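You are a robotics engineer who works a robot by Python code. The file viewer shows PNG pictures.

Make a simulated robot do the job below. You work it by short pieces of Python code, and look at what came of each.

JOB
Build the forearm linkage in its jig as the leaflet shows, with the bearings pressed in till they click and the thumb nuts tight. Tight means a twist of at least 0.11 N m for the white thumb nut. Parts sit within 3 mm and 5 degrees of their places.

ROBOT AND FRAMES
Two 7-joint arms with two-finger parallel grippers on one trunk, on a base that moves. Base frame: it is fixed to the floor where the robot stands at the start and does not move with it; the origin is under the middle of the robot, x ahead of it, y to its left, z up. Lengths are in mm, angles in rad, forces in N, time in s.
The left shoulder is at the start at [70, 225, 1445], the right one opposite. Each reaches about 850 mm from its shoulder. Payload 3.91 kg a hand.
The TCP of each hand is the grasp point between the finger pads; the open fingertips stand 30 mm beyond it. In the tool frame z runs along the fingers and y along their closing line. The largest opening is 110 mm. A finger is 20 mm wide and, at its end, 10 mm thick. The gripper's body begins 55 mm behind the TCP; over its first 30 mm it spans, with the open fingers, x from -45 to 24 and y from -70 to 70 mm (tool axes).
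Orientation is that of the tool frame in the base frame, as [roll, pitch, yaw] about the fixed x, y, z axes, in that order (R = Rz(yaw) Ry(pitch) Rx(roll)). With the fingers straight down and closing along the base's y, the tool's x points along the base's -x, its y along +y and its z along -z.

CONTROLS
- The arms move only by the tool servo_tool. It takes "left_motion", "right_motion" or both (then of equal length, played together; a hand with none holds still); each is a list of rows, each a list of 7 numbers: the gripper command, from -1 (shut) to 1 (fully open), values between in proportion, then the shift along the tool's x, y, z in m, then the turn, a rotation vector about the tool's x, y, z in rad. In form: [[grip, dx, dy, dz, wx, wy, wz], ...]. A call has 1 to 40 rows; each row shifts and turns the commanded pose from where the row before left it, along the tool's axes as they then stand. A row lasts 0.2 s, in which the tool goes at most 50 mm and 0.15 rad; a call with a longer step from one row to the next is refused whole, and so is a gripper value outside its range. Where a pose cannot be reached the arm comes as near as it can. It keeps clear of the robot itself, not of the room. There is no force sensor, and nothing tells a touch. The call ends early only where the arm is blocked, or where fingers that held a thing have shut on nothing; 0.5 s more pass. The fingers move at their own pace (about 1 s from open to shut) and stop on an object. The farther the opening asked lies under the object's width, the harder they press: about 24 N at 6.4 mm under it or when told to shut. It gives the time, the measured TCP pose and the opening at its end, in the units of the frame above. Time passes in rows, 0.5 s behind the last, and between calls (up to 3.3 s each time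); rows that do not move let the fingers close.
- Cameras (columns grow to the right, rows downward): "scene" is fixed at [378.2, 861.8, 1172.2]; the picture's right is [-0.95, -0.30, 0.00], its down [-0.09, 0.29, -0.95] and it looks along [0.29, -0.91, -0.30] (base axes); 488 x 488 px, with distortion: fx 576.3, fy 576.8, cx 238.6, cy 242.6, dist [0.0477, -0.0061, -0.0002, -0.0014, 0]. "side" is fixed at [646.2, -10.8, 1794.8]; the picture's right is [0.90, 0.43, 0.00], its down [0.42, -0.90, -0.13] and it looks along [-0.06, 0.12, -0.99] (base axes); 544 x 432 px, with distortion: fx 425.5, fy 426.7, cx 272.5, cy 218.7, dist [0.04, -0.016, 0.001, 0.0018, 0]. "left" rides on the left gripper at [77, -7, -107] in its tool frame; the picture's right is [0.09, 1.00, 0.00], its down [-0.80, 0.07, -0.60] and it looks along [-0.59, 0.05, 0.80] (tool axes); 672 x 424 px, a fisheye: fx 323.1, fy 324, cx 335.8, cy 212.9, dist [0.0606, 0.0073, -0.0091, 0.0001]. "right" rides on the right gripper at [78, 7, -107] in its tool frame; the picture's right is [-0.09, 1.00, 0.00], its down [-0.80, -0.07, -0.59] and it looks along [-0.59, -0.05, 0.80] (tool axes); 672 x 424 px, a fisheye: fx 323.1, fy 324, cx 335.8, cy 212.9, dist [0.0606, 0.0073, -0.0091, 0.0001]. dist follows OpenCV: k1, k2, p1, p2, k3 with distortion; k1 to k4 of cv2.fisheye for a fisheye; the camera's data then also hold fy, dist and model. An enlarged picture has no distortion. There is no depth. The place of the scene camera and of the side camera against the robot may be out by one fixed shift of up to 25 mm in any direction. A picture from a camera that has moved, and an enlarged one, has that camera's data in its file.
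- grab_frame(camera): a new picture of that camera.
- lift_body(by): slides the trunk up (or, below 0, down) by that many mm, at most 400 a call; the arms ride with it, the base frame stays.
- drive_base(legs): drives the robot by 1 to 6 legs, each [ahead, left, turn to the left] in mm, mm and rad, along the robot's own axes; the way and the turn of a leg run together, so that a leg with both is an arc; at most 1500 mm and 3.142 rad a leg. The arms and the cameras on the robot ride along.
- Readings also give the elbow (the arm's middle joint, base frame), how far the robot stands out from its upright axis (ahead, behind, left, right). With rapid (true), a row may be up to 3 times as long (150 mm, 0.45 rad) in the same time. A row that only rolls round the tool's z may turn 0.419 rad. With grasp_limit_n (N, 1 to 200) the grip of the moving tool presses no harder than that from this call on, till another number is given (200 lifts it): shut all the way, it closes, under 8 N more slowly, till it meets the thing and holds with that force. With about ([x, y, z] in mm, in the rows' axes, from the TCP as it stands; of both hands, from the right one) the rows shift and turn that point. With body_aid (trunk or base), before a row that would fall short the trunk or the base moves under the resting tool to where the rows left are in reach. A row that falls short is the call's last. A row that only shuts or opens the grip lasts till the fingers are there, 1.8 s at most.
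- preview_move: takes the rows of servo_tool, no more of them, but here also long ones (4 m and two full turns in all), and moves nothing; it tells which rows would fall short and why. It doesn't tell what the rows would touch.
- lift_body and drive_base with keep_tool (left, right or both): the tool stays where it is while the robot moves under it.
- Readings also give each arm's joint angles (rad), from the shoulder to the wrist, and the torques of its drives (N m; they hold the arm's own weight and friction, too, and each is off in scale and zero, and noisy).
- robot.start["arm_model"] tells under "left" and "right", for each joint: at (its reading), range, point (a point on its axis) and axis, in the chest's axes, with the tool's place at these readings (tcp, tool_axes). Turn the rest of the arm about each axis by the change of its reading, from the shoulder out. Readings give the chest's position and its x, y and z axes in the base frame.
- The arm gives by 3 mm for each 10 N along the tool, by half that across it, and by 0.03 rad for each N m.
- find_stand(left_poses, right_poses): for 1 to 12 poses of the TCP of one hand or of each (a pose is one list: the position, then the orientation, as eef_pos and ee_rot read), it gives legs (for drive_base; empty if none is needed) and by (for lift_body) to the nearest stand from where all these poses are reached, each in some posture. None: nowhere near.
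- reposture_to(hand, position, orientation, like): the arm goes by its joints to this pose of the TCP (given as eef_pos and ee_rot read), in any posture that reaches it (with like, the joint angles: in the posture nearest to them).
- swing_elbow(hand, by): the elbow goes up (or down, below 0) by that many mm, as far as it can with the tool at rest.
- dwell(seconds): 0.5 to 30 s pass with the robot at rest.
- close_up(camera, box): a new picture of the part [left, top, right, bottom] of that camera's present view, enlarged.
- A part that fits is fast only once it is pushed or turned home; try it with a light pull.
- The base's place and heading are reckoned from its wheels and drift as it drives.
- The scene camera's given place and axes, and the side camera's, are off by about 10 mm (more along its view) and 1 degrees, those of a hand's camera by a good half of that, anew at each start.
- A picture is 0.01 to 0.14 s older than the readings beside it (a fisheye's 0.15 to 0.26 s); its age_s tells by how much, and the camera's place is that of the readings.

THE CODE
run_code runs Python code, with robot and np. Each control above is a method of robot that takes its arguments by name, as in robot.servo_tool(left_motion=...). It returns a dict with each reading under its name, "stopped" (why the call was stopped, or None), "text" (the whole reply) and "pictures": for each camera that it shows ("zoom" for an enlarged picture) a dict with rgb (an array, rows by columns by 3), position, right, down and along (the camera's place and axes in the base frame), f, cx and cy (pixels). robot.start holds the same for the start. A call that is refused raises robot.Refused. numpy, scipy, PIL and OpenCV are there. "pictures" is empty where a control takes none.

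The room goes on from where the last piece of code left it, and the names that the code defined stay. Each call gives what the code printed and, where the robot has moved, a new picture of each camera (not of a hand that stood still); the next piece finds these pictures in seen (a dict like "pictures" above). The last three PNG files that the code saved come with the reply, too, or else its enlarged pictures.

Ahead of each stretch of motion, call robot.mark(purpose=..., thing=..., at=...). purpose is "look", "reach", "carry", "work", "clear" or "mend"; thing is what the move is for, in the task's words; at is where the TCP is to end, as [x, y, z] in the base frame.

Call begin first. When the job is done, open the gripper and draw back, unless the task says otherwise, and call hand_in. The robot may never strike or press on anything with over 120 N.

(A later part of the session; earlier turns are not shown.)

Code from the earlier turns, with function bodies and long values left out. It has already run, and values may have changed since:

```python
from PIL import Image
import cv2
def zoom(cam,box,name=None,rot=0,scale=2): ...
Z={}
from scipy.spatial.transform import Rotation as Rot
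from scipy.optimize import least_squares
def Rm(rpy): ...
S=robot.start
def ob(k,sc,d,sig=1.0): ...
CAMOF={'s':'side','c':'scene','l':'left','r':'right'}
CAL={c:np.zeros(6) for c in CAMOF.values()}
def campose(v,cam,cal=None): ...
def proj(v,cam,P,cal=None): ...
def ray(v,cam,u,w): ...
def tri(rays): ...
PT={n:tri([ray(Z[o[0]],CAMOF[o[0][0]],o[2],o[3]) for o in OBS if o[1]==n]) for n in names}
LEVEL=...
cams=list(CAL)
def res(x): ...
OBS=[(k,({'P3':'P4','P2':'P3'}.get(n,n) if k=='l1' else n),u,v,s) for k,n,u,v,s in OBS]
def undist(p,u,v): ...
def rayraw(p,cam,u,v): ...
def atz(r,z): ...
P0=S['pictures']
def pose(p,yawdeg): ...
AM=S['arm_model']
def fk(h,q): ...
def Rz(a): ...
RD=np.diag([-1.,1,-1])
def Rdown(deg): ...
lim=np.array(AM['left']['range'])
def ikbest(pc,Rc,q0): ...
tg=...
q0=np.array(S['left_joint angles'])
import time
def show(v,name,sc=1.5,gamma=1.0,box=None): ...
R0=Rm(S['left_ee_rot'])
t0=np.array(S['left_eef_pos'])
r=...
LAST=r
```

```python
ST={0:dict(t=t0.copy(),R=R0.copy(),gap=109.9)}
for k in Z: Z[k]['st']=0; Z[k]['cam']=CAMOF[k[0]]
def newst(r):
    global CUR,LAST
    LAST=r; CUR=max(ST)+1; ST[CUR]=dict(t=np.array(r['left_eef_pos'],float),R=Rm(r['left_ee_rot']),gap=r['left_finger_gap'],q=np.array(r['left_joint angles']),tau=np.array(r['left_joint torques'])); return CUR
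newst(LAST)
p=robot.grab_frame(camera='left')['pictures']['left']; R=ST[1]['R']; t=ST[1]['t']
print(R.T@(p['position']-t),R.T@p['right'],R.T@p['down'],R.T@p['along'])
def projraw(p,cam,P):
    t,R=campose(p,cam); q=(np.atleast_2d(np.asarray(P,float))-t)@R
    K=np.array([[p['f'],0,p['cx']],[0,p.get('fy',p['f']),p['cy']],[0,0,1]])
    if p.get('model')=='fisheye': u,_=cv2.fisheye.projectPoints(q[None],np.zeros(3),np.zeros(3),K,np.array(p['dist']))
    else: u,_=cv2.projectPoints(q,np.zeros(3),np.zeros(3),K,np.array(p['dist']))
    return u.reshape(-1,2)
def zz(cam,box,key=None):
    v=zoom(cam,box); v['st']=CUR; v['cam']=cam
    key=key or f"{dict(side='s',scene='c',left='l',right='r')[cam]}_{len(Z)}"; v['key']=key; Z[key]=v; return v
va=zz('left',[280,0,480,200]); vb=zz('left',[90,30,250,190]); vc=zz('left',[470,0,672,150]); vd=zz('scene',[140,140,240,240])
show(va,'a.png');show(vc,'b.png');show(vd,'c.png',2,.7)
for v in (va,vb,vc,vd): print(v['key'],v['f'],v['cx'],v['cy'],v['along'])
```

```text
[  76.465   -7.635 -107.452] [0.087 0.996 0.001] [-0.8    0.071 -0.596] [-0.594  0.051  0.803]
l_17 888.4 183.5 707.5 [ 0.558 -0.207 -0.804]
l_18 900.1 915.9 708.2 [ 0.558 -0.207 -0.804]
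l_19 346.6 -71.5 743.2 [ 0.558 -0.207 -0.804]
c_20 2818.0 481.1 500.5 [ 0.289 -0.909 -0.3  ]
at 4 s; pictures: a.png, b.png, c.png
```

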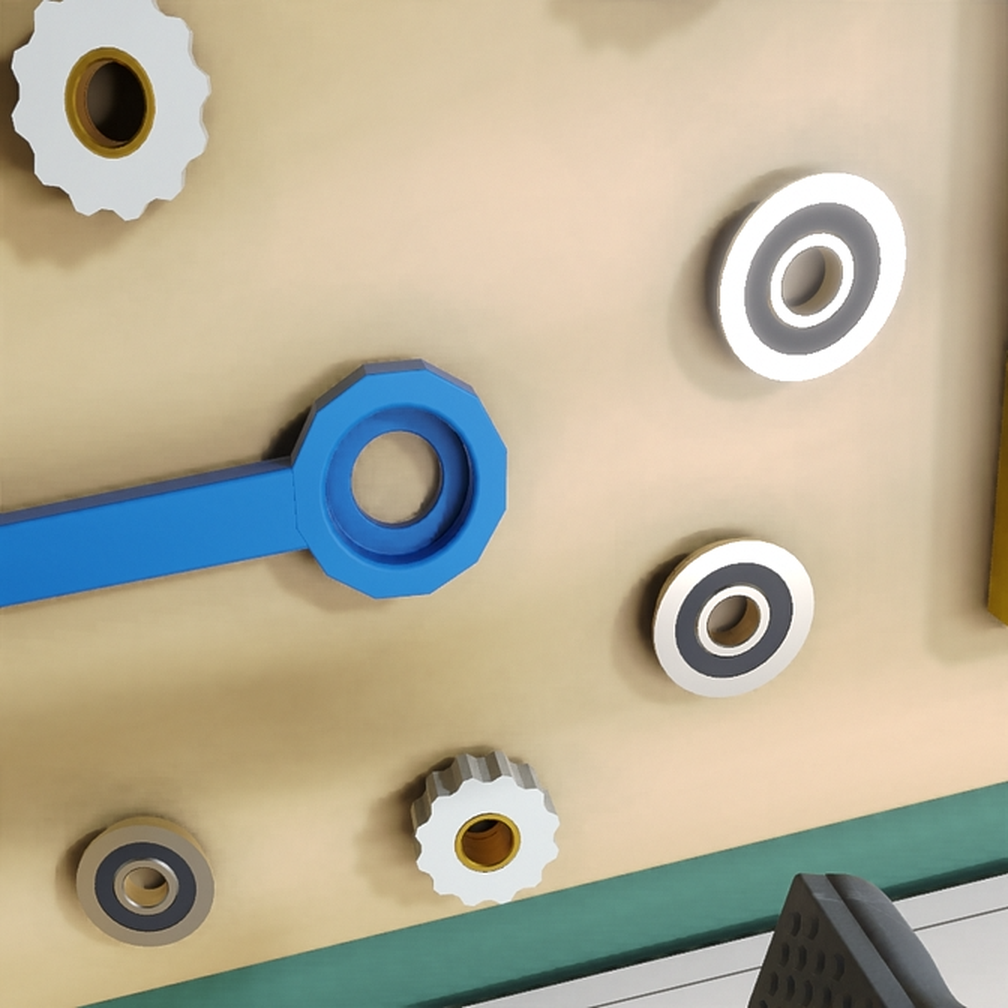

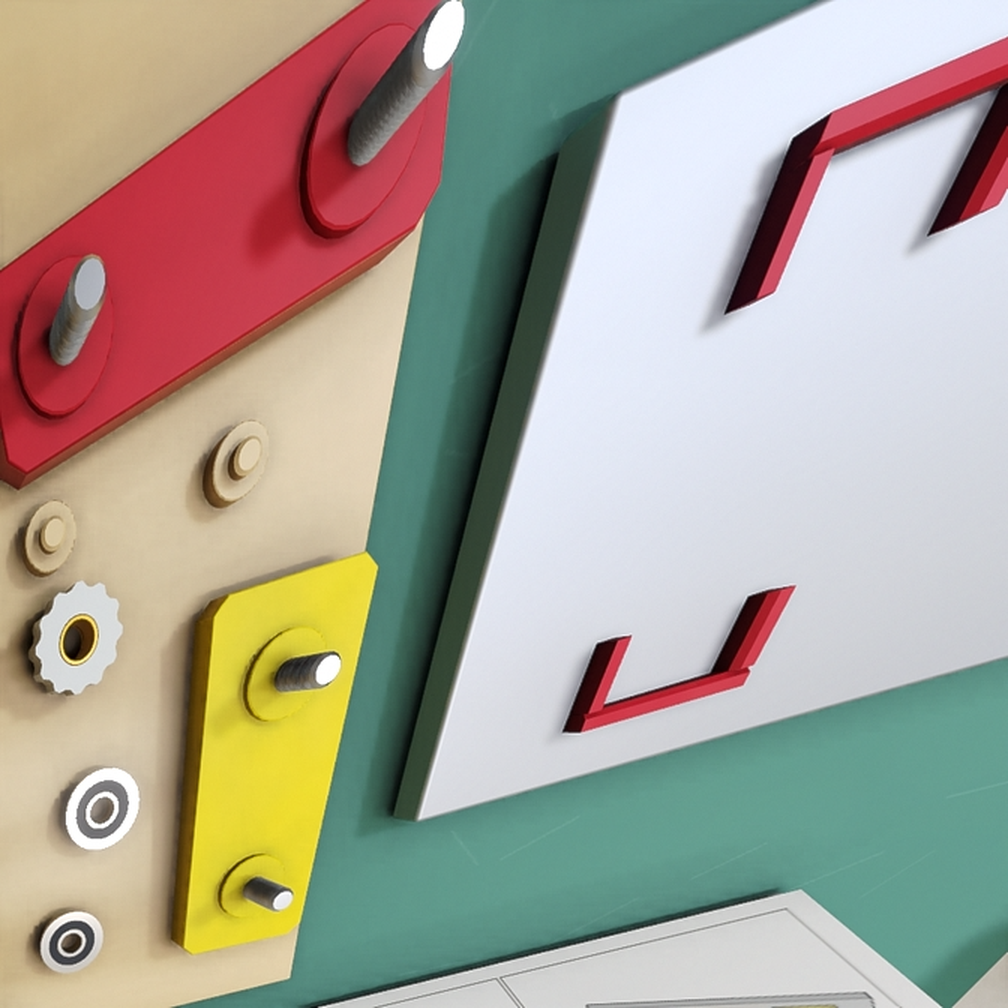

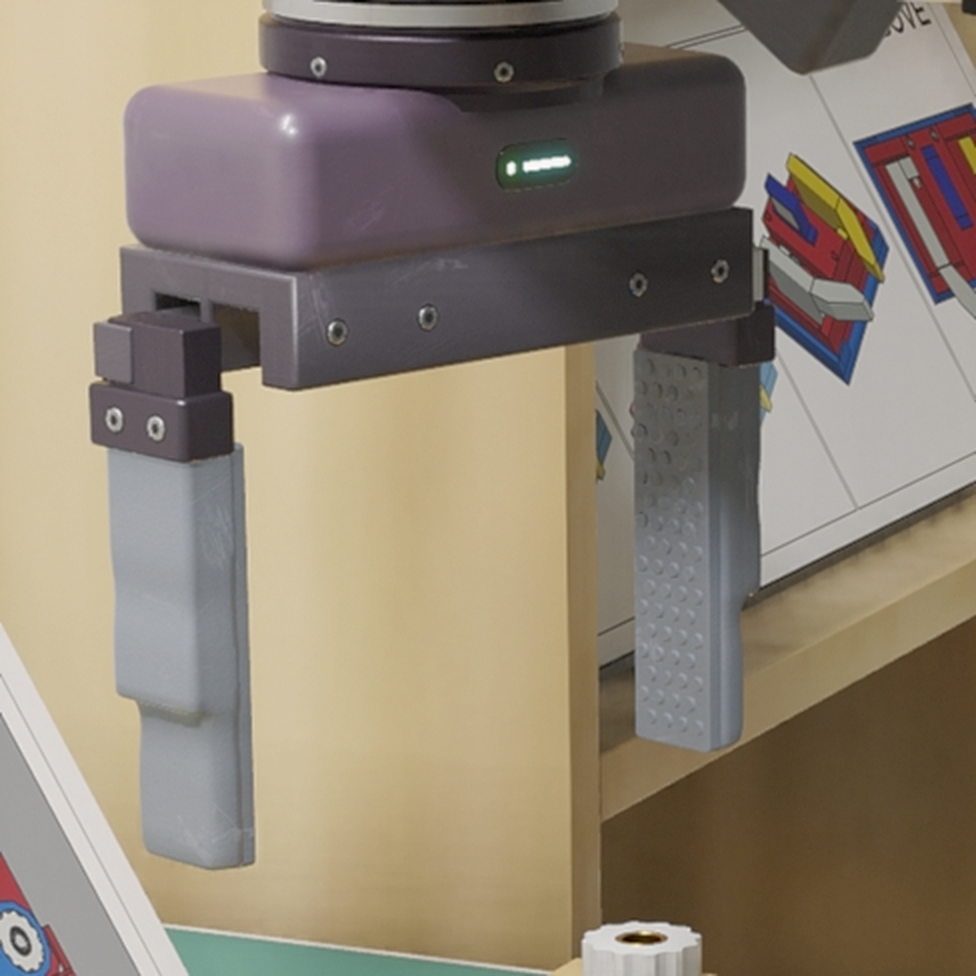

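```python
from scipy import ndimage as ndi
def samp(v,P):
    uv=proj(v,v['cam'],P)
    if 'fl' not in v: v['fl']=cv2.GaussianBlur(v['rgb'].astype(np.float32),(0,0),.6)
    sh=uv.shape[:-1]; u=uv.reshape(-1,2)
    out=np.stack([ndi.map_coordinates(v['fl'][...,c],[u[:,1],u[:,0]],order=1,mode='nearest') for c in range(3)],-1)
    return out.reshape(sh+(3,))
def ortho(v,c,half=20,res=.1,hy=None):
    # picture: up = +x, left = +y (as the robot sees it)
    a=np.arange(-half,half+1e-6,res); b=np.arange(-(hy or half),(hy or half)+1e-6,res)
    P=np.stack(np.broadcast_arrays(c[0]-a[:,None],c[1]-b[None,:],c[2]),-1)
    uv=proj(v,v['cam'],P).astype(np.float32)
    return cv2.remap(v['rgb'],uv[...,0],uv[...,1],cv2.INTER_CUBIC)
def circ(v,c,r,search=1.5,w=.5,arc=None,fixr=False,n=72):
    c=np.array(c,float); th=np.linspace(0,2*np.pi,n,endpoint=False) if arc is None else np.radians(np.concatenate([np.linspace(a,b,max(4,int(abs(b-a)/4))) for a,b in arc]))
    D=np.stack([np.cos(th),np.sin(th),0*th],-1)
    if search>0:
        g=np.arange(-search,search+.01,.2); G=np.stack(np.broadcast_arrays(g[:,None],g[None,:],0.),-1).reshape(-1,3)
        d=np.linalg.norm(samp(v,c+G[:,None]+D*(r+.3))-samp(v,c+G[:,None]+D*(r-.3)),axis=-1)
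        c=c+G[np.argmax(np.sqrt(d).mean(1))]
    rr=r
    for it in range(2):
        s=np.arange(-w,w+.001,.025)
        P=c+D[:,None]*(rr+s)[None,:,None]
        gm=np.linalg.norm(samp(v,P+D[:,None]*.12)-samp(v,P-D[:,None]*.12),axis=-1)
        mx=gm.max(1); wt=np.clip(gm-.6*mx[:,None],0,None)+1e-9; e=(wt*s).sum(1)/wt.sum(1)
        E=c[:2]+D[:,:2]*(rr+e)[:,None]; ww=np.sqrt(np.clip(mx/np.median(mx),0,1.3))
        f=lambda x:(np.linalg.norm(E-x[:2],axis=1)-(r if fixr else x[2]))*ww
        so=least_squares(f,np.r_[c[:2],rr],loss='soft_l1',f_scale=.05); c[:2]=so.x[:2]; rr=r if fixr else so.x[2]
    return c,rr,np.median(np.abs(so.fun))
def inview(v,P,m=8):
    uv=proj(v,v['cam'],P); H,W=v['rgb'].shape[:2]; return np.all((uv[...,0]>m)&(uv[...,0]<W-m)&(uv[...,1]>m)&(uv[...,1]<H-m))
def tiles(items,name,cols=6,half=17,res=.17):
    T=[]
    for v,c,rs,lab in items:
        im=ortho(v,c,half,res).copy(); m=half/res
        for r_ in np.atleast_1d(rs):
            for a in np.arange(0,6.28,.26): cv2.circle(im,(int(round(m+r_/res*np.cos(a))),int(round(m+r_/res*np.sin(a)))),1,(255,0,255),-1)
        cv2.putText(im,lab,(2,12),0,.42,(255,255,255),2);cv2.putText(im,lab,(2,12),0,.42,(0,0,0),1); T.append(im)
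    while len(T)%cols: T.append(T[0]*0)
    Image.fromarray(np.vstack([np.hstack(T[i:i+cols]) for i in range(0,len(T),cols)])).save(name)
for k in Z: Z[k]['key']=k
ob('l_17',1.5,dict(N2=(110,103),B1=(812,281),B2=(733,621),N3=(488,843),B3=(146,885),L2a=(401,487)))
ob('l_19',1.5,dict(Rs1=(443,35),Rs2=(90,283),P1=(247,456),P2=(52,534),N1=(79,639),Ys1=(327,668),Ys2=(282,900),jr2=(830,113),jr4=(580,731),jr3=(745,686)))
PT['B1']=atz(ray(Z['s1'],'side',(597.5)/2-.5,703.5/2-.5),815.05)
u=proj(vb,'left',PT['B4']); OBS.append(('l_18','B4',u[0],u[1],1))
RAD=dict(B=9.0,N=5.6,R=3.1,Y=3.1,P=2.5)
items=[];NEW=[]
for k,n,u,w,s in OBS:
    v=Z[k]
    if n[0] in 'BN' or (n[0] in 'RYP' and v['cam']!='scene'):
        c=atz(ray(v,v['cam'],u,w),PT[n][2]); r_=RAD[n[0]]
        if inview(v,c+np.array([[r_,0,0],[-r_,0,0],[0,r_,0],[0,-r_,0]]),1):
            c2,rr,e=circ(v,c,r_,search=6 if k=='l_18' else .6); u2=proj(v,v['cam'],c2)
            print(k,n,(u2-[u,w]).round(1),round(rr,2),round(e,3)); items.append((v,c2,rr,k+' '+n)); NEW.append((k,n,u2[0],u2[1],.35)); continue
    NEW.append((k,n,u,w,s))
tiles(items[:36],'a.png'); tiles(items[36:],'b.png')
```

```text
s1 Rs1 [ 0.1 -0.2] 3.02 0.045
s1 Rs2 [-0.3 -0.9] 3.02 0.043
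s1 Ys1 [-0.1  0. ] 3.08 0.036
s1 Ys2 [-0.  -0.1] 3.07 0.038
s1 N1 [0.2 1.7] 5.26 0.142
s1 B1 [-0.2 -0.3] 9.2 0.046
s1 P1 [0.3 0. ] 2.61 0.049
s1 P2 [ 0.1 -0.3] 2.6 0.04
s1 P3 [0.2 0.1] 2.62 0.043
s4 N1 [0.3 1.5] 5.22 0.176
s4 N2 [0.  0.1] 5.82 0.045
s4 P2 [-0.1  0.1] 2.6 0.045
s4 P3 [-0.2 -0.2] 2.62 0.045
s4 P4 [-0.2  0.4] 2.65 0.077
s5 N2 [-0.3 -0.1] 5.8 0.042
s5 B2 [ 0.1 -0.1] 9.18 0.042
s5 N3 [-1.8  0.3] 5.24 0.152
s5 B3 [-0.4 -0.3] 9.24 0.043
s6 B4 [ 0.3 -0.1] 9.29 0.041
s6 B3 [0.2 0.1] 9.25 0.032
s6 N4 [-0.   0.4] 5.69 0.046
c1 B2 [-0.3 -0.5] 9.25 0.033
c1 B3 [-0.5 -0.8] 9.22 0.039
c1 N3 [-0.5 -0.1] 5.54 0.071
c2 N4 [-0.4 -0.1] 5.52 0.046
c2 B4 [-0.4 -0.8] 9.27 0.053
c2 N2 [0. 0.] 5.52 0.053
c2 N1 [-0.1 -0.2] 5.55 0.067
c3 B4 [-0.1 -0.7] 9.27 0.061
c3 N2 [-0. -0.] 5.53 0.053
l1 Rs2 [-2.   1.7] 3.01 0.044
l1 Ys1 [-1.5  1.6] 3.05 0.053
l1 N2 [-0.2  0.2] 5.67 0.047
l1 P4 [ 1.5 -0.7] 3.12 0.042
l1 P3 [0.3 0.1] 3.05 0.062
r1 Rs2 [-0.2  0.5] 3.08 0.034
r1 Rs1 [-0.2  0.4] 3.07 0.047
r1 N2 [-0.7  0.1] 5.22 0.056
r1 N3 [-0.4  0.7] 5.34 0.029
r1 N4 [-0.2  0.6] 5.35 0.027
r1 B4 [-0.1 -0. ] 9.12 0.035
r1 B3 [0.3 0.6] 9.08 0.036
r1 B2 [0.5 0.2] 9.07 0.05
r1 P4 [ 0.2 -0.2] 2.57 0.096
r1 P1 [0.4 0.8] 2.58 0.1
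l_17 N2 [-0.4  0.2] 5.73 0.015
l_17 B1 [-0.3 -0.2] 9.28 0.017
l_17 B2 [0.2 0.2] 9.3 0.017
l_17 N3 [-0.7 -0.3] 5.75 0.022
l_17 B3 [-0.7  1.7] 9.32 0.022
l_19 Rs2 [-0.4  0.3] 3.06 0.026
l_19 P1 [ 1.4 -1.2] 2.62 0.021
l_19 P2 [ 1.2 -1.2] 2.62 0.023
l_19 N1 [-1.9 -0.4] 5.26 0.116
l_19 Ys1 [0.4 0.9] 3.08 0.038
l_19 Ys2 [0.3 0.2] 3.07 0.045
l_18 B4 [-24.3  -5. ] 9.32 0.013
at 4 s; pictures: a.png, b.png
```

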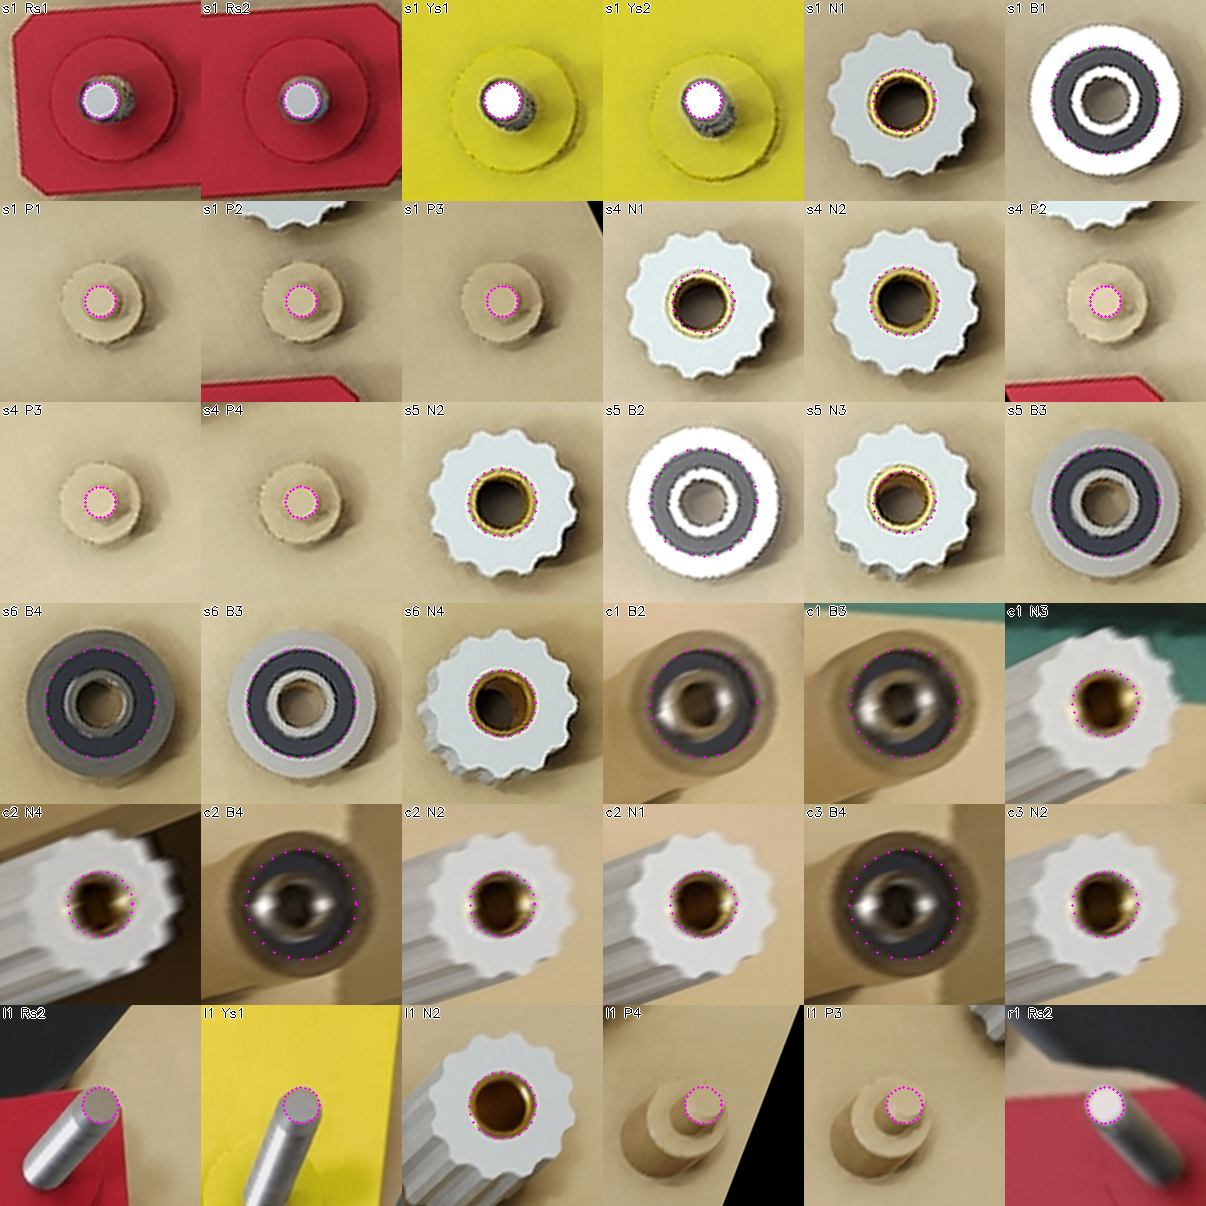

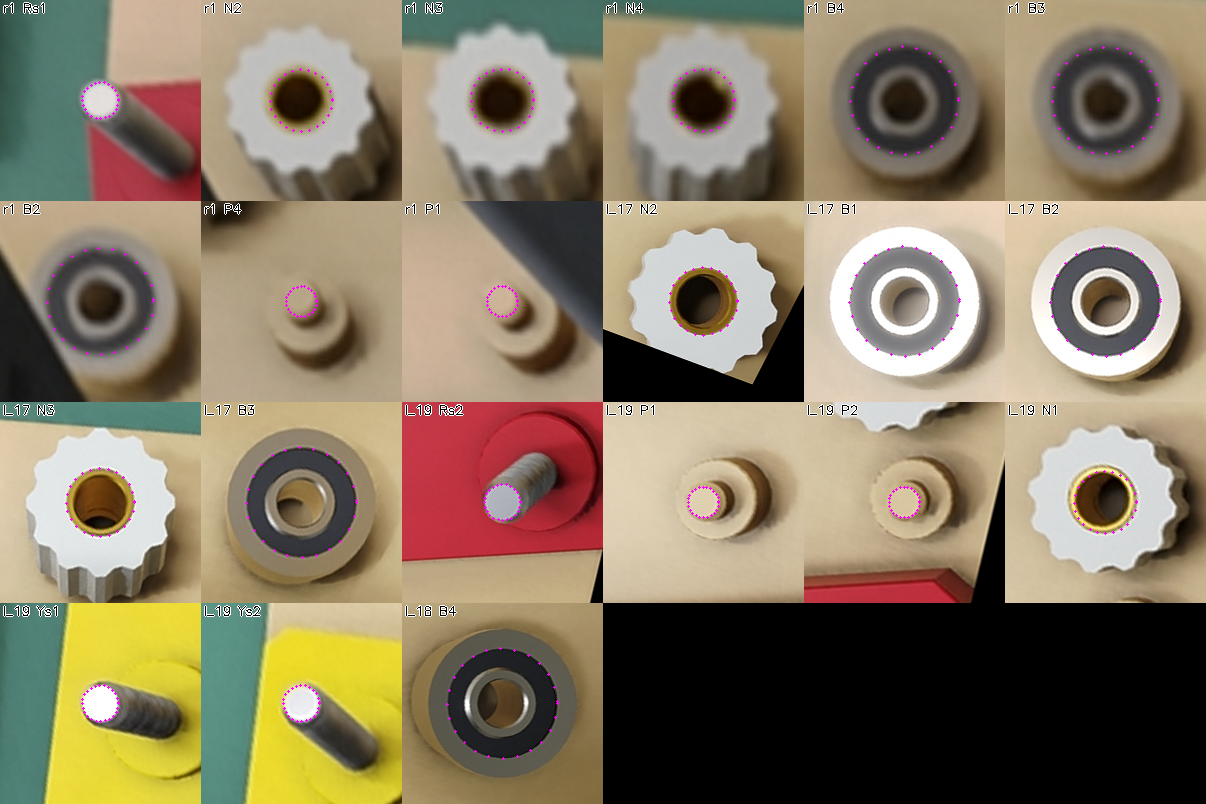

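```python
def circ(v,c,r,search=1.5,w=.5,arc=None,fixr=False,n=72,ch=None):
    c=np.array(c,float); th=np.linspace(0,2*np.pi,n,endpoint=False) if arc is None else np.radians(np.concatenate([np.linspace(a,b,max(4,int(abs(b-a)/4))) for a,b in arc]))
    D=np.stack([np.cos(th),np.sin(th),0*th],-1)
    mag=(lambda d:np.linalg.norm(d,axis=-1)) if ch is None else (lambda d:np.clip(d@np.array(ch,float),0,None))
    if search>0:
        g=np.arange(-search,search+.01,.2); G=np.stack(np.broadcast_arrays(g[:,None],g[None,:],0.),-1).reshape(-1,3)
        d=mag(samp(v,c+G[:,None]+D*(r+.3))-samp(v,c+G[:,None]+D*(r-.3)))
        c=c+G[np.argmax(np.sqrt(d).mean(1))]
    rr=r
    for it in range(2):
        s=np.arange(-w,w+.001,.025)
        P=c+D[:,None]*(rr+s)[None,:,None]
        gm=mag(samp(v,P+D[:,None]*.12)-samp(v,P-D[:,None]*.12))
        mx=gm.max(1); wt=np.clip(gm-.6*mx[:,None],0,None)+1e-9; e=(wt*s).sum(1)/wt.sum(1)
        E=c[:2]+D[:,:2]*(rr+e)[:,None]; ww=np.sqrt(np.clip(mx/(np.median(mx)+1e-6),0,1.3))
        f=lambda x:(np.linalg.norm(E-x[:2],axis=1)-(r if fixr else x[2]))*ww
        so=least_squares(f,np.r_[c[:2],rr],loss='soft_l1',f_scale=.05); c[:2]=so.x[:2]; rr=r if fixr else so.x[2]
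    return c,rr,np.median(np.abs(so.fun))
RAD=dict(B=9.25,N=5.75,R=3.05,Y=3.05,P=2.6); CH=dict(B=[1,1,1],N=[0,0,1])
O2=[]
for (k,n,u,w,s),o in zip(NEW,OBS):
    v=Z[k]
    if n[0]=='N':
        c2,rr,e=circ(v,atz(ray(v,v['cam'],o[2],o[3]),PT[n][2]),5.75,.6,ch=[0,0,1]); u,w=proj(v,v['cam'],c2)
    if k=='l1' and n[0]=='P': continue
    if n[:2]=='bc' or n[0]=='L': s=1.5
    O2.append((k,n,u,w,s))
OBS=O2
# tool marks
ve=zz('left',[140,250,280,330]); vf=zz('left',[440,260,570,340]); show(ve,'a.png',1,.6); show(vf,'b.png',1,.6); print(ve['key'],vf['key'])
vg=zz('scene',[155,120,235,200]); show(vg,'c.png',2,.7); print(vg['key'])
```

```text
l_21 l_22
c_23
at 4 s; pictures: a.png, b.png, c.png
```

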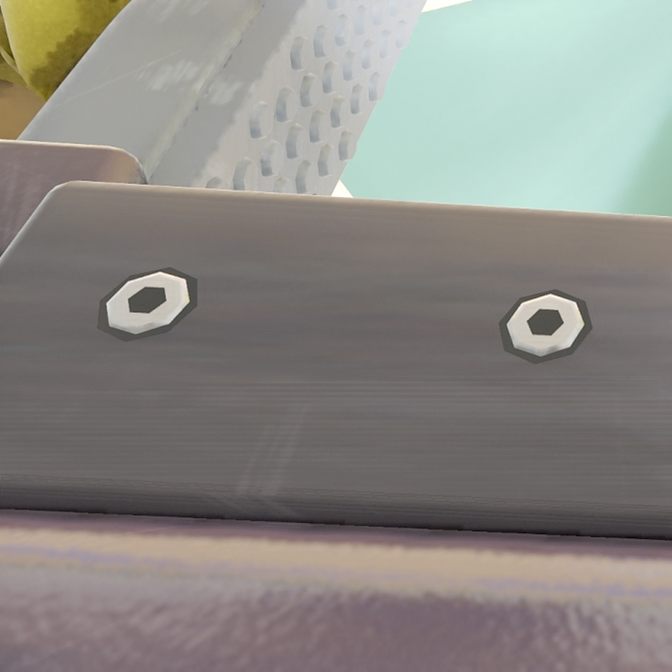

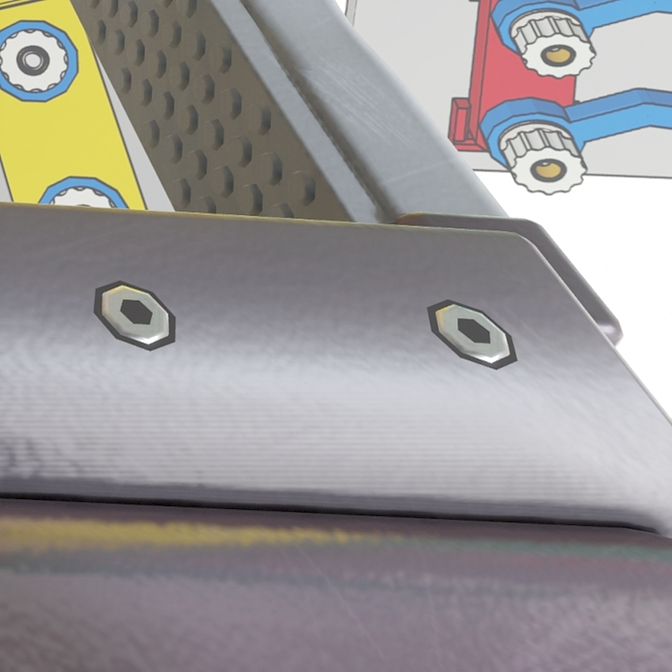

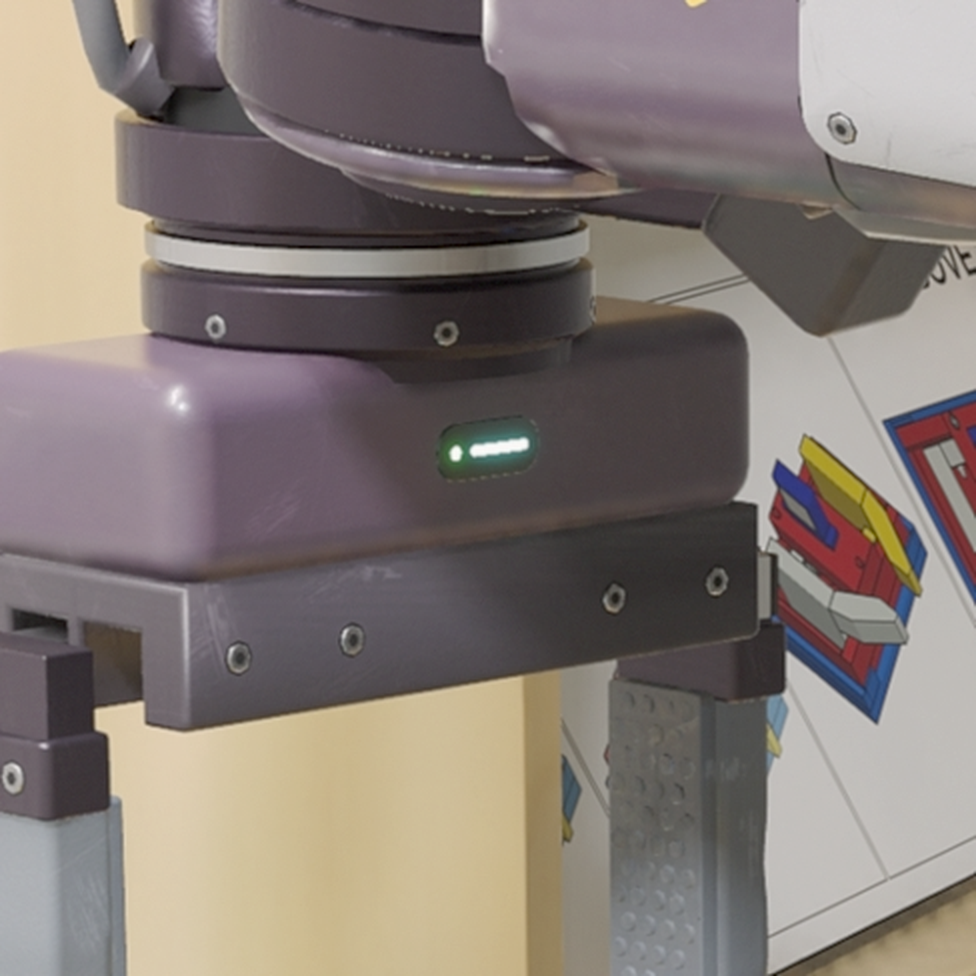

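```python
ob('l_21',1,dict(T1=(147,299.5),T2=(545.5,322)),1.5); ob('l_22',1,dict(T3=(137,312.5),T4=(474,331)),1.5)
ob('c_23',2,dict(T4=(238.5,657.5),T3=(351.5,639),T2=(614.5,597),T1=(716.5,580.5)),.5)
ob('c_20',2,dict(T4=(337,331.5),T3=(428,317),T2=(638,284),T1=(720,270)),.5)
ob('c_20',2,dict(F1=(711,752),F2=(636,738)),1.)
ob('c6',2,dict(F1=(658,689),F2=(514,679),T4=(615,55),T3=(654,37)),1.)
ob('l3',1.5,dict(F1=(736,181),F2=(766,416)),2.); ob('l4',1.5,dict(F3=(181,174),F4=(109,375)),2.)
def orth(R): U,_,Vt=np.linalg.svd(R); return U@Vt
def repR(v): return orth(np.stack([v['right'],v['down'],v['along']],1))
TC_t=np.array([77.,-7.3,-107.2]); TC_R=orth(np.array([[.0872,.9962,0],[-.8,.070,-.596],[-.5937,.052,.803]]).T)
def toolnom(v):
    R=repR(v)@TC_R.T; return v['position']-R@TC_t,R
ST[0]['nom']=toolnom(Z['l1']); ST[1]['nom']=toolnom(Z['l_17'])
SC={}   # station corrections: shift, rotation about nominal TCP
def campose(v,cam,cal=None):
    c=(cal or CAL)[cam]
    if 'R0' not in v: v['R0']=repR(v)
    R=v['R0']; t=v['position']+R@c[:3]; R=R@Rot.from_rotvec(c[3:]).as_matrix()
    if cam in('left','right') and v.get('st') in SC:
        s=SC[v['st']]; o=ST[v['st']]['nom'][0]; Q=Rot.from_rotvec(s[3:]).as_matrix(); t=o+s[:3]+Q@(t-o); R=Q@R
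    return t,R
def tool(st=None):
    st=CUR if st is None else st; t,R=ST[st]['nom']; s=SC.get(st,np.zeros(6)); return t+s[:3],Rot.from_rotvec(s[3:]).as_matrix()@R
TP=np.array([23,50,27,-62,0.,0,0,0,0,0,0])   # screws, pad set-back, true tool against nominal (6)
def toolpts(tp):
    d=dict(T1=[tp[0],-tp[1],tp[3]],T2=[tp[0],-tp[2],tp[3]],T3=[tp[0],tp[2],tp[3]],T4=[tp[0],tp[1],tp[3]],F1=[10,-55-tp[4],30],F2=[-10,-55-tp[4],30],F3=[10,55+tp[4],30],F4=[-10,55+tp[4],30])
    Q=Rot.from_rotvec(tp[8:11]).as_matrix(); return {k:Q@np.array(p,float)+tp[5:8] for k,p in d.items()}
LEVEL[2]=['B1','B2','B3','B4']; DIST=[]
def bundle(sp=.3,sr=.001,verbose=True):
    global TP
    oo=[o for o in OBS if o[1] in PT or o[1][0] in 'TF']
    nm=sorted({o[1] for o in oo if o[1] in PT}); sts=sorted({Z[o[0]]['st'] for o in oo if Z[o[0]]['cam']=='left' or o[1][0] in 'TF'})
    byv={}
    for o in oo: byv.setdefault(o[0],[]).append(o)
    a=24+11; b=a+6*len(sts)
    def setx(x):
        global TP
        for i,c in enumerate(cams): CAL[c]=x[6*i:6*i+6]
        TP=x[24:a]
        for i,s in enumerate(sts): SC[s]=x[a+6*i:a+6*i+6]
        for i,n in enumerate(nm): PT[n]=x[b+3*i:b+3*i+3]
    UV={k:np.array([o[2:4] for o in L]) for k,L in byv.items()}; SG={k:np.array([o[4] for o in L])[:,None] for k,L in byv.items()}
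    x0=np.concatenate([CAL[c] for c in cams]+[TP]+[SC.get(s,np.zeros(6)) for s in sts]+[PT[n] for n in nm])
    def res(x):
        setx(x); tp=toolpts(TP); r=[]
        for k,L in byv.items():
            v=Z[k]
            if any(o[1] in tp for o in L): t,R=tool(v['st'])
            P=np.array([t+R@tp[o[1]] if o[1] in tp else PT[o[1]] for o in L])
            r.append(((proj(v,v['cam'],P)-UV[k])/SG[k]).ravel())
        for c in cams:
            s1,s2=(18,.015) if c in('side','scene') else (3.5,.007)
            r+=[CAL[c][:3]/s1,CAL[c][3:]/s2]
        for s in sts: r.append(SC[s]/(np.array([5,5,.5,.002,.002,.01]) if s==0 else np.r_[[sp]*3,[sr]*3]))
        r+=[TP[4:5]/.3,TP[5:8]/.4,TP[8:]/.001]
        for g in LEVEL:
            z=np.array([PT[n][2] for n in g]); r.append((z-z.mean())/.05)
        for p,q,p2,q2 in DIST: r.append([(np.linalg.norm(PT[p]-PT[q])-np.linalg.norm(PT[p2]-PT[q2]))/.03])
        r.append((x[b:]-x0[b:])/50)
        return np.concatenate(r)
    so=least_squares(res,x0,x_scale='jac',loss='soft_l1',f_scale=1.5,max_nfev=40); setx(so.x.copy())
    L=[o for k in byv for o in byv[k]]; rr=so.fun[:2*len(L)].reshape(-1,2)
    if verbose:
        for c in cams: print(c,CAL[c][:3],CAL[c][3:]*1000)
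        print('TP',TP[:8],TP[8:]*1000)
        for s in sts: print('st',s,SC[s][:3],SC[s][3:]*1000,'reading-nom',ST[s]['t']-ST[s]['nom'][0])
        print('rms',np.sqrt((rr**2).mean()))
        for o,e in zip(L,rr):
            if np.abs(e).max()>2.5: print(o[:2],e*o[4])
DIST.append(('Rs1','Rs2','Ys1','Ys2'))
t_=time.time(); bundle(); print(time.time()-t_)
for n in sorted(PT): print(n,PT[n])
print(np.linalg.norm(PT['Rs1']-PT['Rs2']),np.linalg.norm(PT['L2a']-PT['L2b']),np.linalg.norm(PT['P1']-PT['P4']))
```

```text
side [-12.379  -4.064   7.359] [-8.238 -1.231  0.333]
scene [ 0.766 19.56  -0.775] [12.847  7.095 -6.929]
left [-4.019 -1.97  -2.487] [-4.37   2.339 -0.872]
right [-1.354 -0.141  0.568] [-4.212 -5.753 -2.826]
TP [ 23.888  45.754  25.138 -64.29    0.764  -0.036   0.082  -0.005] [-0.692  0.08   0.08 ]
st 0 [-0.178 -2.237 -0.358] [-1.509  1.438 -8.29 ] reading-nom [ 1.537  0.605 -0.465]
st 1 [0.01  0.015 0.125] [ 0.763 -0.914  0.057] reading-nom [-0.362  0.687 -0.303]
rms 0.4591938750817058
2.9517087936401367
B1 [732.219  27.612 816.879]
B2 [776.228  10.184 816.879]
B3 [788.094 -97.506 816.873]
B4 [ 666.633 -189.46   816.88 ]
L1a [607.033 -19.03  819.131]
L1b [ 605.747 -159.367  819.131]
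L2a [737.931 -33.835 819.13 ]
L2b [ 737.271 -174.126  819.129]
N1 [683.823  24.549 822.912]
N2 [680.396 -54.907 822.912]
N3 [797.492 -36.818 822.902]
N4 [ 779.598 -205.028  822.903]
P1 [662.959  72.223 819.419]
P2 [659.227  22.33  819.413]
P3 [655.56  -27.529 819.414]
P4 [651.761 -77.346 819.398]
Rs1 [626.12   90.677 843.014]
Rs2 [629.911  28.786 843.04 ]
Ys1 [713.456  82.    843.01 ]
Ys2 [775.061  74.933 843.016]
bc1 [569.413 119.022 809.185]
bc2 [ 545.308 -209.532  808.009]
bc3 [ 804.022 -228.753  809.635]
jl1 [646.345 233.666 816.081]
jl2 [657.782 232.868 816.085]
jl3 [652.046 313.423 816.085]
jl4 [663.577 311.799 816.086]
jr1 [659.125 224.068 821.591]
jr2 [655.928 181.415 821.583]
jr3 [765.216 216.394 821.595]
jr4 [761.94  173.874 821.592]
jy1 [663.966 369.797 821.585]
jy2 [659.942 315.33  821.585]
jy3 [782.159 361.252 821.582]
jy4 [778.021 307.203 821.59 ]
lab1 [573.613 110.877 810.149]
lab2 [585.631 109.971 810.149]
lab3 [566.464  11.197 810.148]
lab4 [578.291  10.398 810.152]
62.006758245944226 140.29206657320918 149.9876392459236
at 4 s; pictures: none, as the robot has not moved
```

```python
def prof(v,o,ang,z,along,s0,s1,step=.05):
    # mean colour profile across direction ang, averaged over the 'along' offsets
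    a=np.radians(ang); d=np.array([np.cos(a),np.sin(a),0]); e=np.array([-d[1],d[0],0]); s=np.arange(s0,s1,step)
    P=np.r_[o[:2],z]+s[:,None,None]*d+np.array(along)[None,:,None]*e
    return s,samp(v,P).mean(1)
def edges(v,o,ang,z,along,s0,s1,k=3):
    s,c=prof(v,o,ang,z,along,s0,s1); g=np.linalg.norm(np.gradient(ndi.gaussian_filter1d(c,2,axis=0),axis=0),axis=1)
    i=[j for j in range(1,len(g)-1) if g[j]>g[j-1] and g[j]>=g[j+1]]; i=sorted(i,key=lambda j:-g[j])[:k]
    return [(round(float(s[j]),2),round(float(g[j]),1)) for j in sorted(i)]
def ang(d): return np.degrees(np.arctan2(d[1],d[0]))
Yc=(PT['Ys1']+PT['Ys2'])/2; Ya=ang(PT['Ys2']-PT['Ys1']); Rc=(PT['Rs1']+PT['Rs2'])/2; Ra=ang(PT['Rs1']-PT['Rs2'])
JR=np.mean([PT['jr%d'%i] for i in range(1,5)],0); JY=np.mean([PT['jy%d'%i] for i in range(1,5)],0); Ja=ang(JY-JR)-90
print(Yc,Ya,Rc,Ra,JR,JY,Ja,np.linalg.norm(JY-JR))
al=np.linspace(-8,8,17)
for nm_,c,a in [('Y',Yc,Ya),('R',Rc,Ra)]:
    for da in (0,180): print(nm_,'len',edges(Z['s1'],c,a+da,822,al,43,58,2))
    for da in (90,270): print(nm_,'wid',edges(Z['s1'],c,a+da,822,al,12,26,2))
for nm_,c,k,L in [('JY',JY,'s3',45),('JR',JR,'s2',39)]:
    for da in (0,180): print(nm_,'len',edges(Z[k],c,Ja+da,820,al,43,62,4))
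    for da in (90,270): print(nm_,'wid',edges(Z[k],c,Ja+da,820,L+al/2,12,30,4))
Image.fromarray(np.hstack([ortho(Z['l2'],JR,62,.15,32),ortho(Z['s2'],JR,62,.15,32),ortho(Z['s3'],JY,62,.15,32)])).save('a.png')
```

```text
[744.258  78.467 843.013] -6.543993221142675 [628.015  59.732 843.027] 93.50584213079385 [710.552 198.938 821.59 ] [721.022 338.396 821.586] -4.29343785703395 139.850343161755
Y len [(53.85, 3.9), (56.75, 0.9)]
Y len [(53.6, 6.3), (56.55, 3.4)]
Y wid [(21.8, 3.8), (25.75, 6.7)]
Y wid [(21.65, 11.0), (23.0, 2.2)]
R len [(47.8, 9.8), (53.85, 3.5)]
R len [(47.3, 4.2), (47.9, 2.7)]
R wid [(15.35, 3.5), (16.0, 4.0)]
R wid [(15.2, 2.7), (15.95, 7.2)]
JY len [(53.85, 14.8), (54.5, 7.9), (56.1, 3.3), (59.6, 5.9)]
JY len [(52.4, 0.6), (54.4, 7.2), (55.85, 3.2), (59.4, 5.7)]
JY wid [(20.75, 13.9), (22.35, 11.8), (24.5, 4.6), (27.9, 6.5)]
JY wid [(22.2, 8.1), (23.1, 2.2), (26.7, 15.9), (28.6, 15.7)]
JR len [(48.0, 19.6), (48.7, 3.8), (50.15, 5.2), (53.65, 13.8)]
JR len [(48.35, 16.5), (49.8, 3.6), (53.35, 11.8), (54.7, 1.1)]
JR wid [(15.4, 17.3), (16.35, 5.7), (18.25, 5.9), (21.7, 14.4)]
JR wid [(16.3, 18.0), (17.35, 4.4), (20.9, 9.9), (22.1, 17.0)]
at 4 s; pictures: a.png
```

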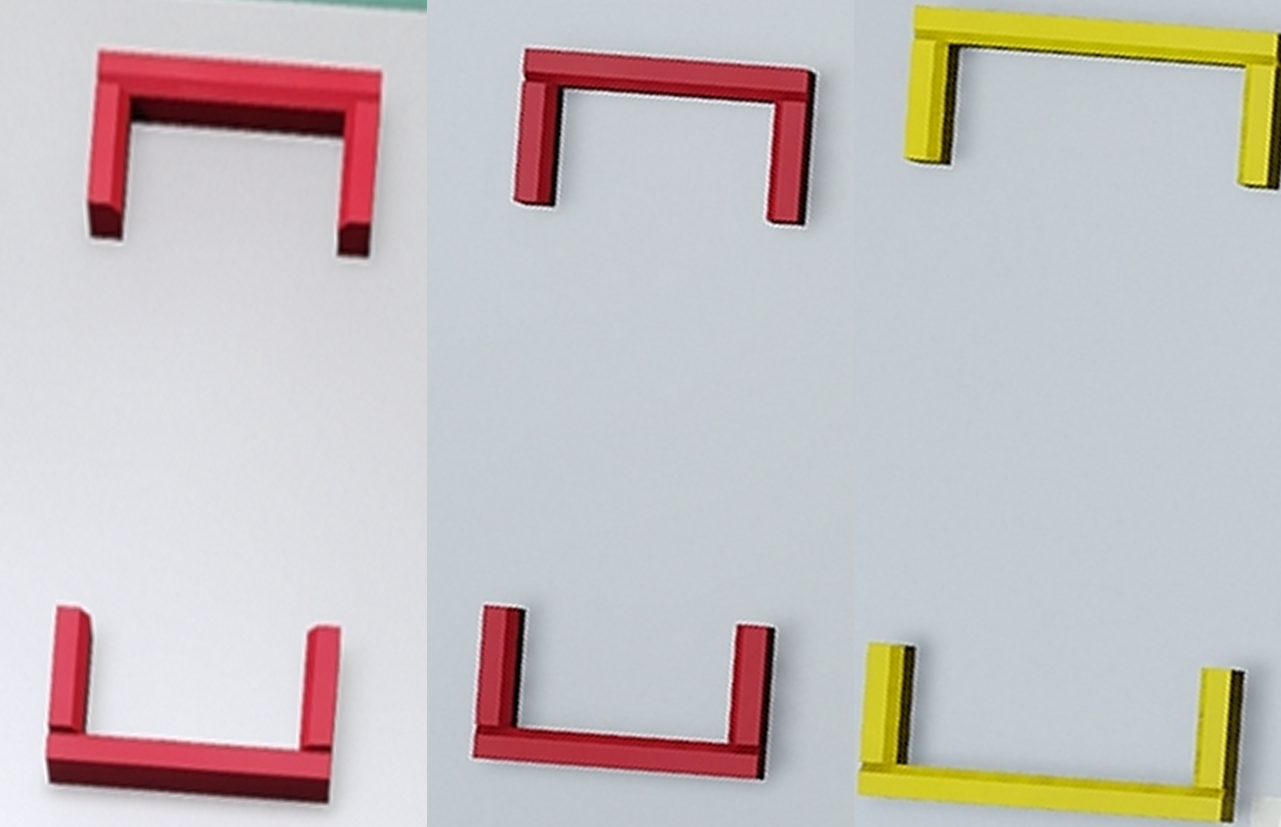

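```python
def G(gap): return float(np.clip(gap/55-1,-1,1))
GRIP=1.0
def update(r):
    newst(r); p=r['pictures'].get('left') or robot.grab_frame(camera='left')['pictures']['left']
    ST[CUR]['nom']=toolnom(p); p['st']=CUR; ST[CUR]['pic']=p
def yawof(R): return np.degrees(np.arctan2(-R[0,1],R[1,1]))
def report():
    t,R=ST[CUR]['nom']; s=ST[CUR]
    print(f"st{CUR} t={LAST['t']} stop={LAST['stopped']} nom",t.round(2),'yaw %.2f'%yawof(R),'tilt',(R[:2,2]*1000).round(1),'nom-cmd',(t-CMD[0]).round(2),'read-nom',(s['t']-t).round(1),'gap',s['gap'],'\n   q',s['q'],'tau',s['tau'],'chest z',LAST['chest position'][2])
CMD=[ST[1]['nom'][0].copy(),ST[1]['nom'][1].copy()]
def rows_from(poses,grips,start=None):
    t,R=start or CMD; rows=[]
    for (t2,R2),g in zip(poses,grips):
        rows.append([float(g)]+[float(a) for a in R.T@(t2-t)/1000]+[float(a) for a in Rot.from_matrix(R.T@R2).as_rotvec()]); t,R=t2,R2
    return rows
def send(rows,quiet=False,**kw):
    global GRIP
    r=robot.servo_tool(left_motion=rows,**kw)
    for w in rows: CMD[0]=CMD[0]+CMD[1]@np.array(w[1:4])*1000; CMD[1]=CMD[1]@Rot.from_rotvec(w[4:]).as_matrix()
    GRIP=rows[-1][0]; update(r)
    if not quiet or r['stopped']: report()
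    if r['stopped']: print(r['text'])
    return r
def plan(wps,R2=None,v=40,blend=25,rot=(0,1),gap=None,gr=(0,.7),a=14,vend=None,dyaw=None):
    # smooth path through the way points, eased at both ends
    pts=[CMD[0]]+[np.array(p,float) for p in wps]; R1=CMD[1]; R2=R1 if R2 is None else R2
    path=[pts[0]]
    for i in range(1,len(pts)-1):
        d0=pts[i]-pts[i-1]; d1=pts[i+1]-pts[i]; l0,l1=np.linalg.norm(d0),np.linalg.norm(d1)
        A=pts[i]-d0/l0*min(blend,l0/2); B=pts[i]+d1/l1*min(blend,l1/2)
        path+=[(1-s)**2*A+2*s*(1-s)*pts[i]+s*s*B for s in np.linspace(0,1,12)]
    path=np.array(path+[pts[-1]]); s=np.r_[0,np.cumsum(np.linalg.norm(np.diff(path,axis=0),axis=1)+1e-9)]; L=s[-1]
    if dyaw is None: dyaw=(yawof(R2)-yawof(R1)+180)%360-180
    dy=np.radians(dyaw); rest=Rot.from_matrix(R2@(Rz(dy)@R1).T).as_rotvec()
    for n in range(1,41):
        k=np.arange(n)+.5; w=np.minimum(np.minimum(k*a,(n-k)*(vend or a)),v); u=np.cumsum(w)/w.sum()
        fr=np.clip((u-rot[0])/(rot[1]-rot[0]),0,1)
        # turn evenly in time over the rows that lie within the window
        act=np.clip(np.diff(np.r_[0,fr])*(rot[1]-rot[0])/np.diff(np.r_[0,u]),0,1); fr=np.cumsum(act)/act.sum()
        if w.sum()>=L and np.diff(np.r_[0,fr]).max()*np.hypot(dy,np.linalg.norm(rest))<=.145: break
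    poses=[(np.array([np.interp(x*L,s,path[:,j]) for j in range(3)]),Rot.from_rotvec(rest*f).as_matrix()@Rz(dy*f)@R1) for x,f in zip(u,fr)]
    g2=GRIP if gap is None else G(gap)
    return rows_from(poses,[g2 if x>gr[0] else GRIP for x in u])
def hold(n=1,g=None): return [[GRIP if g is None else g,0,0,0,0,0,0] for _ in range(n)]
tgt=np.r_[Yc[:2],884]
rows=plan([tgt],Rdown(Ya),gap=54); print(len(rows)); print(robot.preview_move(left_motion=rows)['text'])
robot.mark(purpose='reach',thing='yellow block',at=[float(a) for a in np.r_[Yc[:2],844]])
send(rows);
```

```text
7
every row is in reach
st2 t=6.9 stop=None nom [742.98  79.66 884.64] yaw -6.61 tilt [0.5 1.6] nom-cmd [-1.27  1.2   0.64] read-nom [ 1.   0.7 -1.2] gap 54.3 
   q [ 0.101 -0.038  0.401  1.616 -0.559 -1.712  0.485] tau [ 9.99  1.49 -0.34 10.26 -0.13 -0.12  0.  ] chest z 1345.8
at 7 s; pictures: scene, left, side
```

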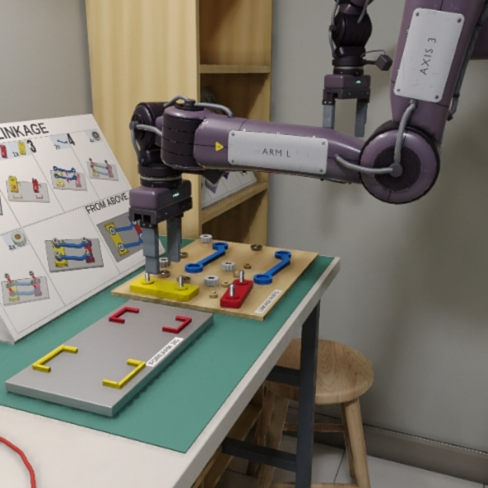

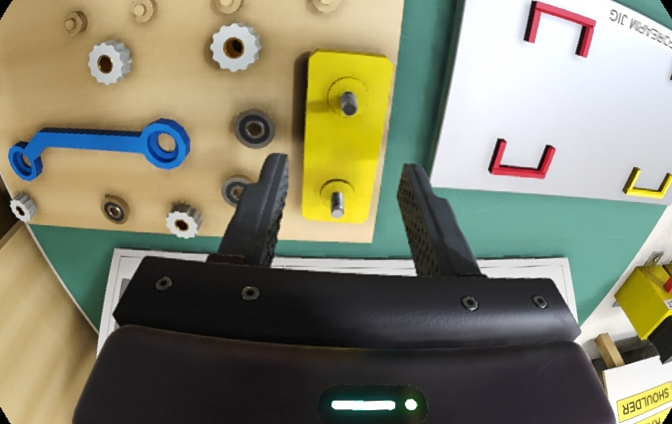

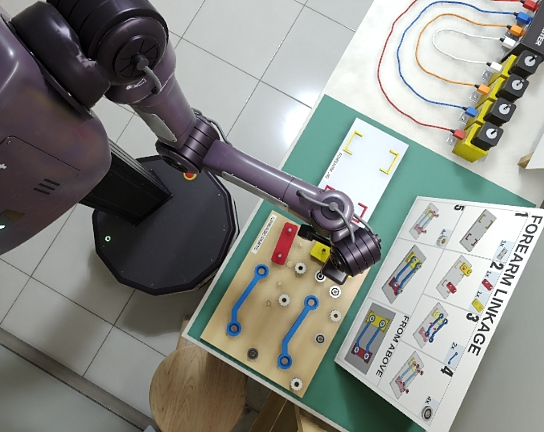

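```python
def zat(cam,P,half=22,minpx=None):
    p=ST[CUR]['pic'] if cam=='left' else P0[cam]
    P=np.atleast_2d(P); Q=(P[:,None]+np.array([[half,0,0],[-half,0,0],[0,half,0],[0,-half,0]])).reshape(-1,3)
    u=projraw(p,cam,Q); H,W=p['rgb'].shape[:2]; c=(u.max(0)+u.min(0))/2; h=max((u.max(0)-u.min(0)).max()/2,(minpx or dict(left=90,scene=82,side=73)[cam])/2)
    return zz(cam,[max(0,c[0]-h),max(0,c[1]-h),min(W,c[0]+h),min(H,c[1]+h)])
def look(ns,cam='left',search=3,name='a.png',add=True):
    items=[];out={}
    for n in ns:
        v=zat(cam,PT[n]); c,rr,e=circ(v,PT[n],RAD[n[0]],search,ch=CH.get(n[0]),w=.4); u=proj(v,cam,c)
        print(n,v['key'],(c-PT[n])[:2].round(2),round(rr,2),round(e,3)); items.append((v,c,rr,n)); out[n]=(v,c,u)
        d=np.linalg.norm(c-campose(v,cam)[0])
        if add: OBS.append((v['key'],n,u[0],u[1],max(.35,.05*v['f']/d)))
    if name: tiles(items,name)
    return out
look(['Ys1','Ys2','B1','N1','N2','N3','B3','N4','P3','P4']);
vj=zat('left',JR,62); vk=zat('left',JY+[50,0,0],35); show(vj,'b.png'); show(vk,'c.png'); print(vj['key'],vk['key'])
```

```text
Ys1 l_24 [-0.15  0.91] 3.01 0.014
Ys2 l_25 [0.63 0.73] 3.04 0.029
B1 l_26 [-0.16  0.41] 9.34 0.014
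N1 l_27 [-0.61  0.4 ] 5.77 0.01
N2 l_28 [-0.65 -0.3 ] 5.75 0.014
N3 l_29 [ 0.35 -0.21] 5.76 0.013
B3 l_30 [ 0.13 -0.59] 9.3 0.012
N4 l_31 [ 0.07 -1.3 ] 5.72 0.028
P3 l_32 [-0.88 -0.31] 2.63 0.01
P4 l_33 [-0.77  0.5 ] 2.89 0.087
l_34 l_35
at 7 s; pictures: a.png, b.png, c.png
```

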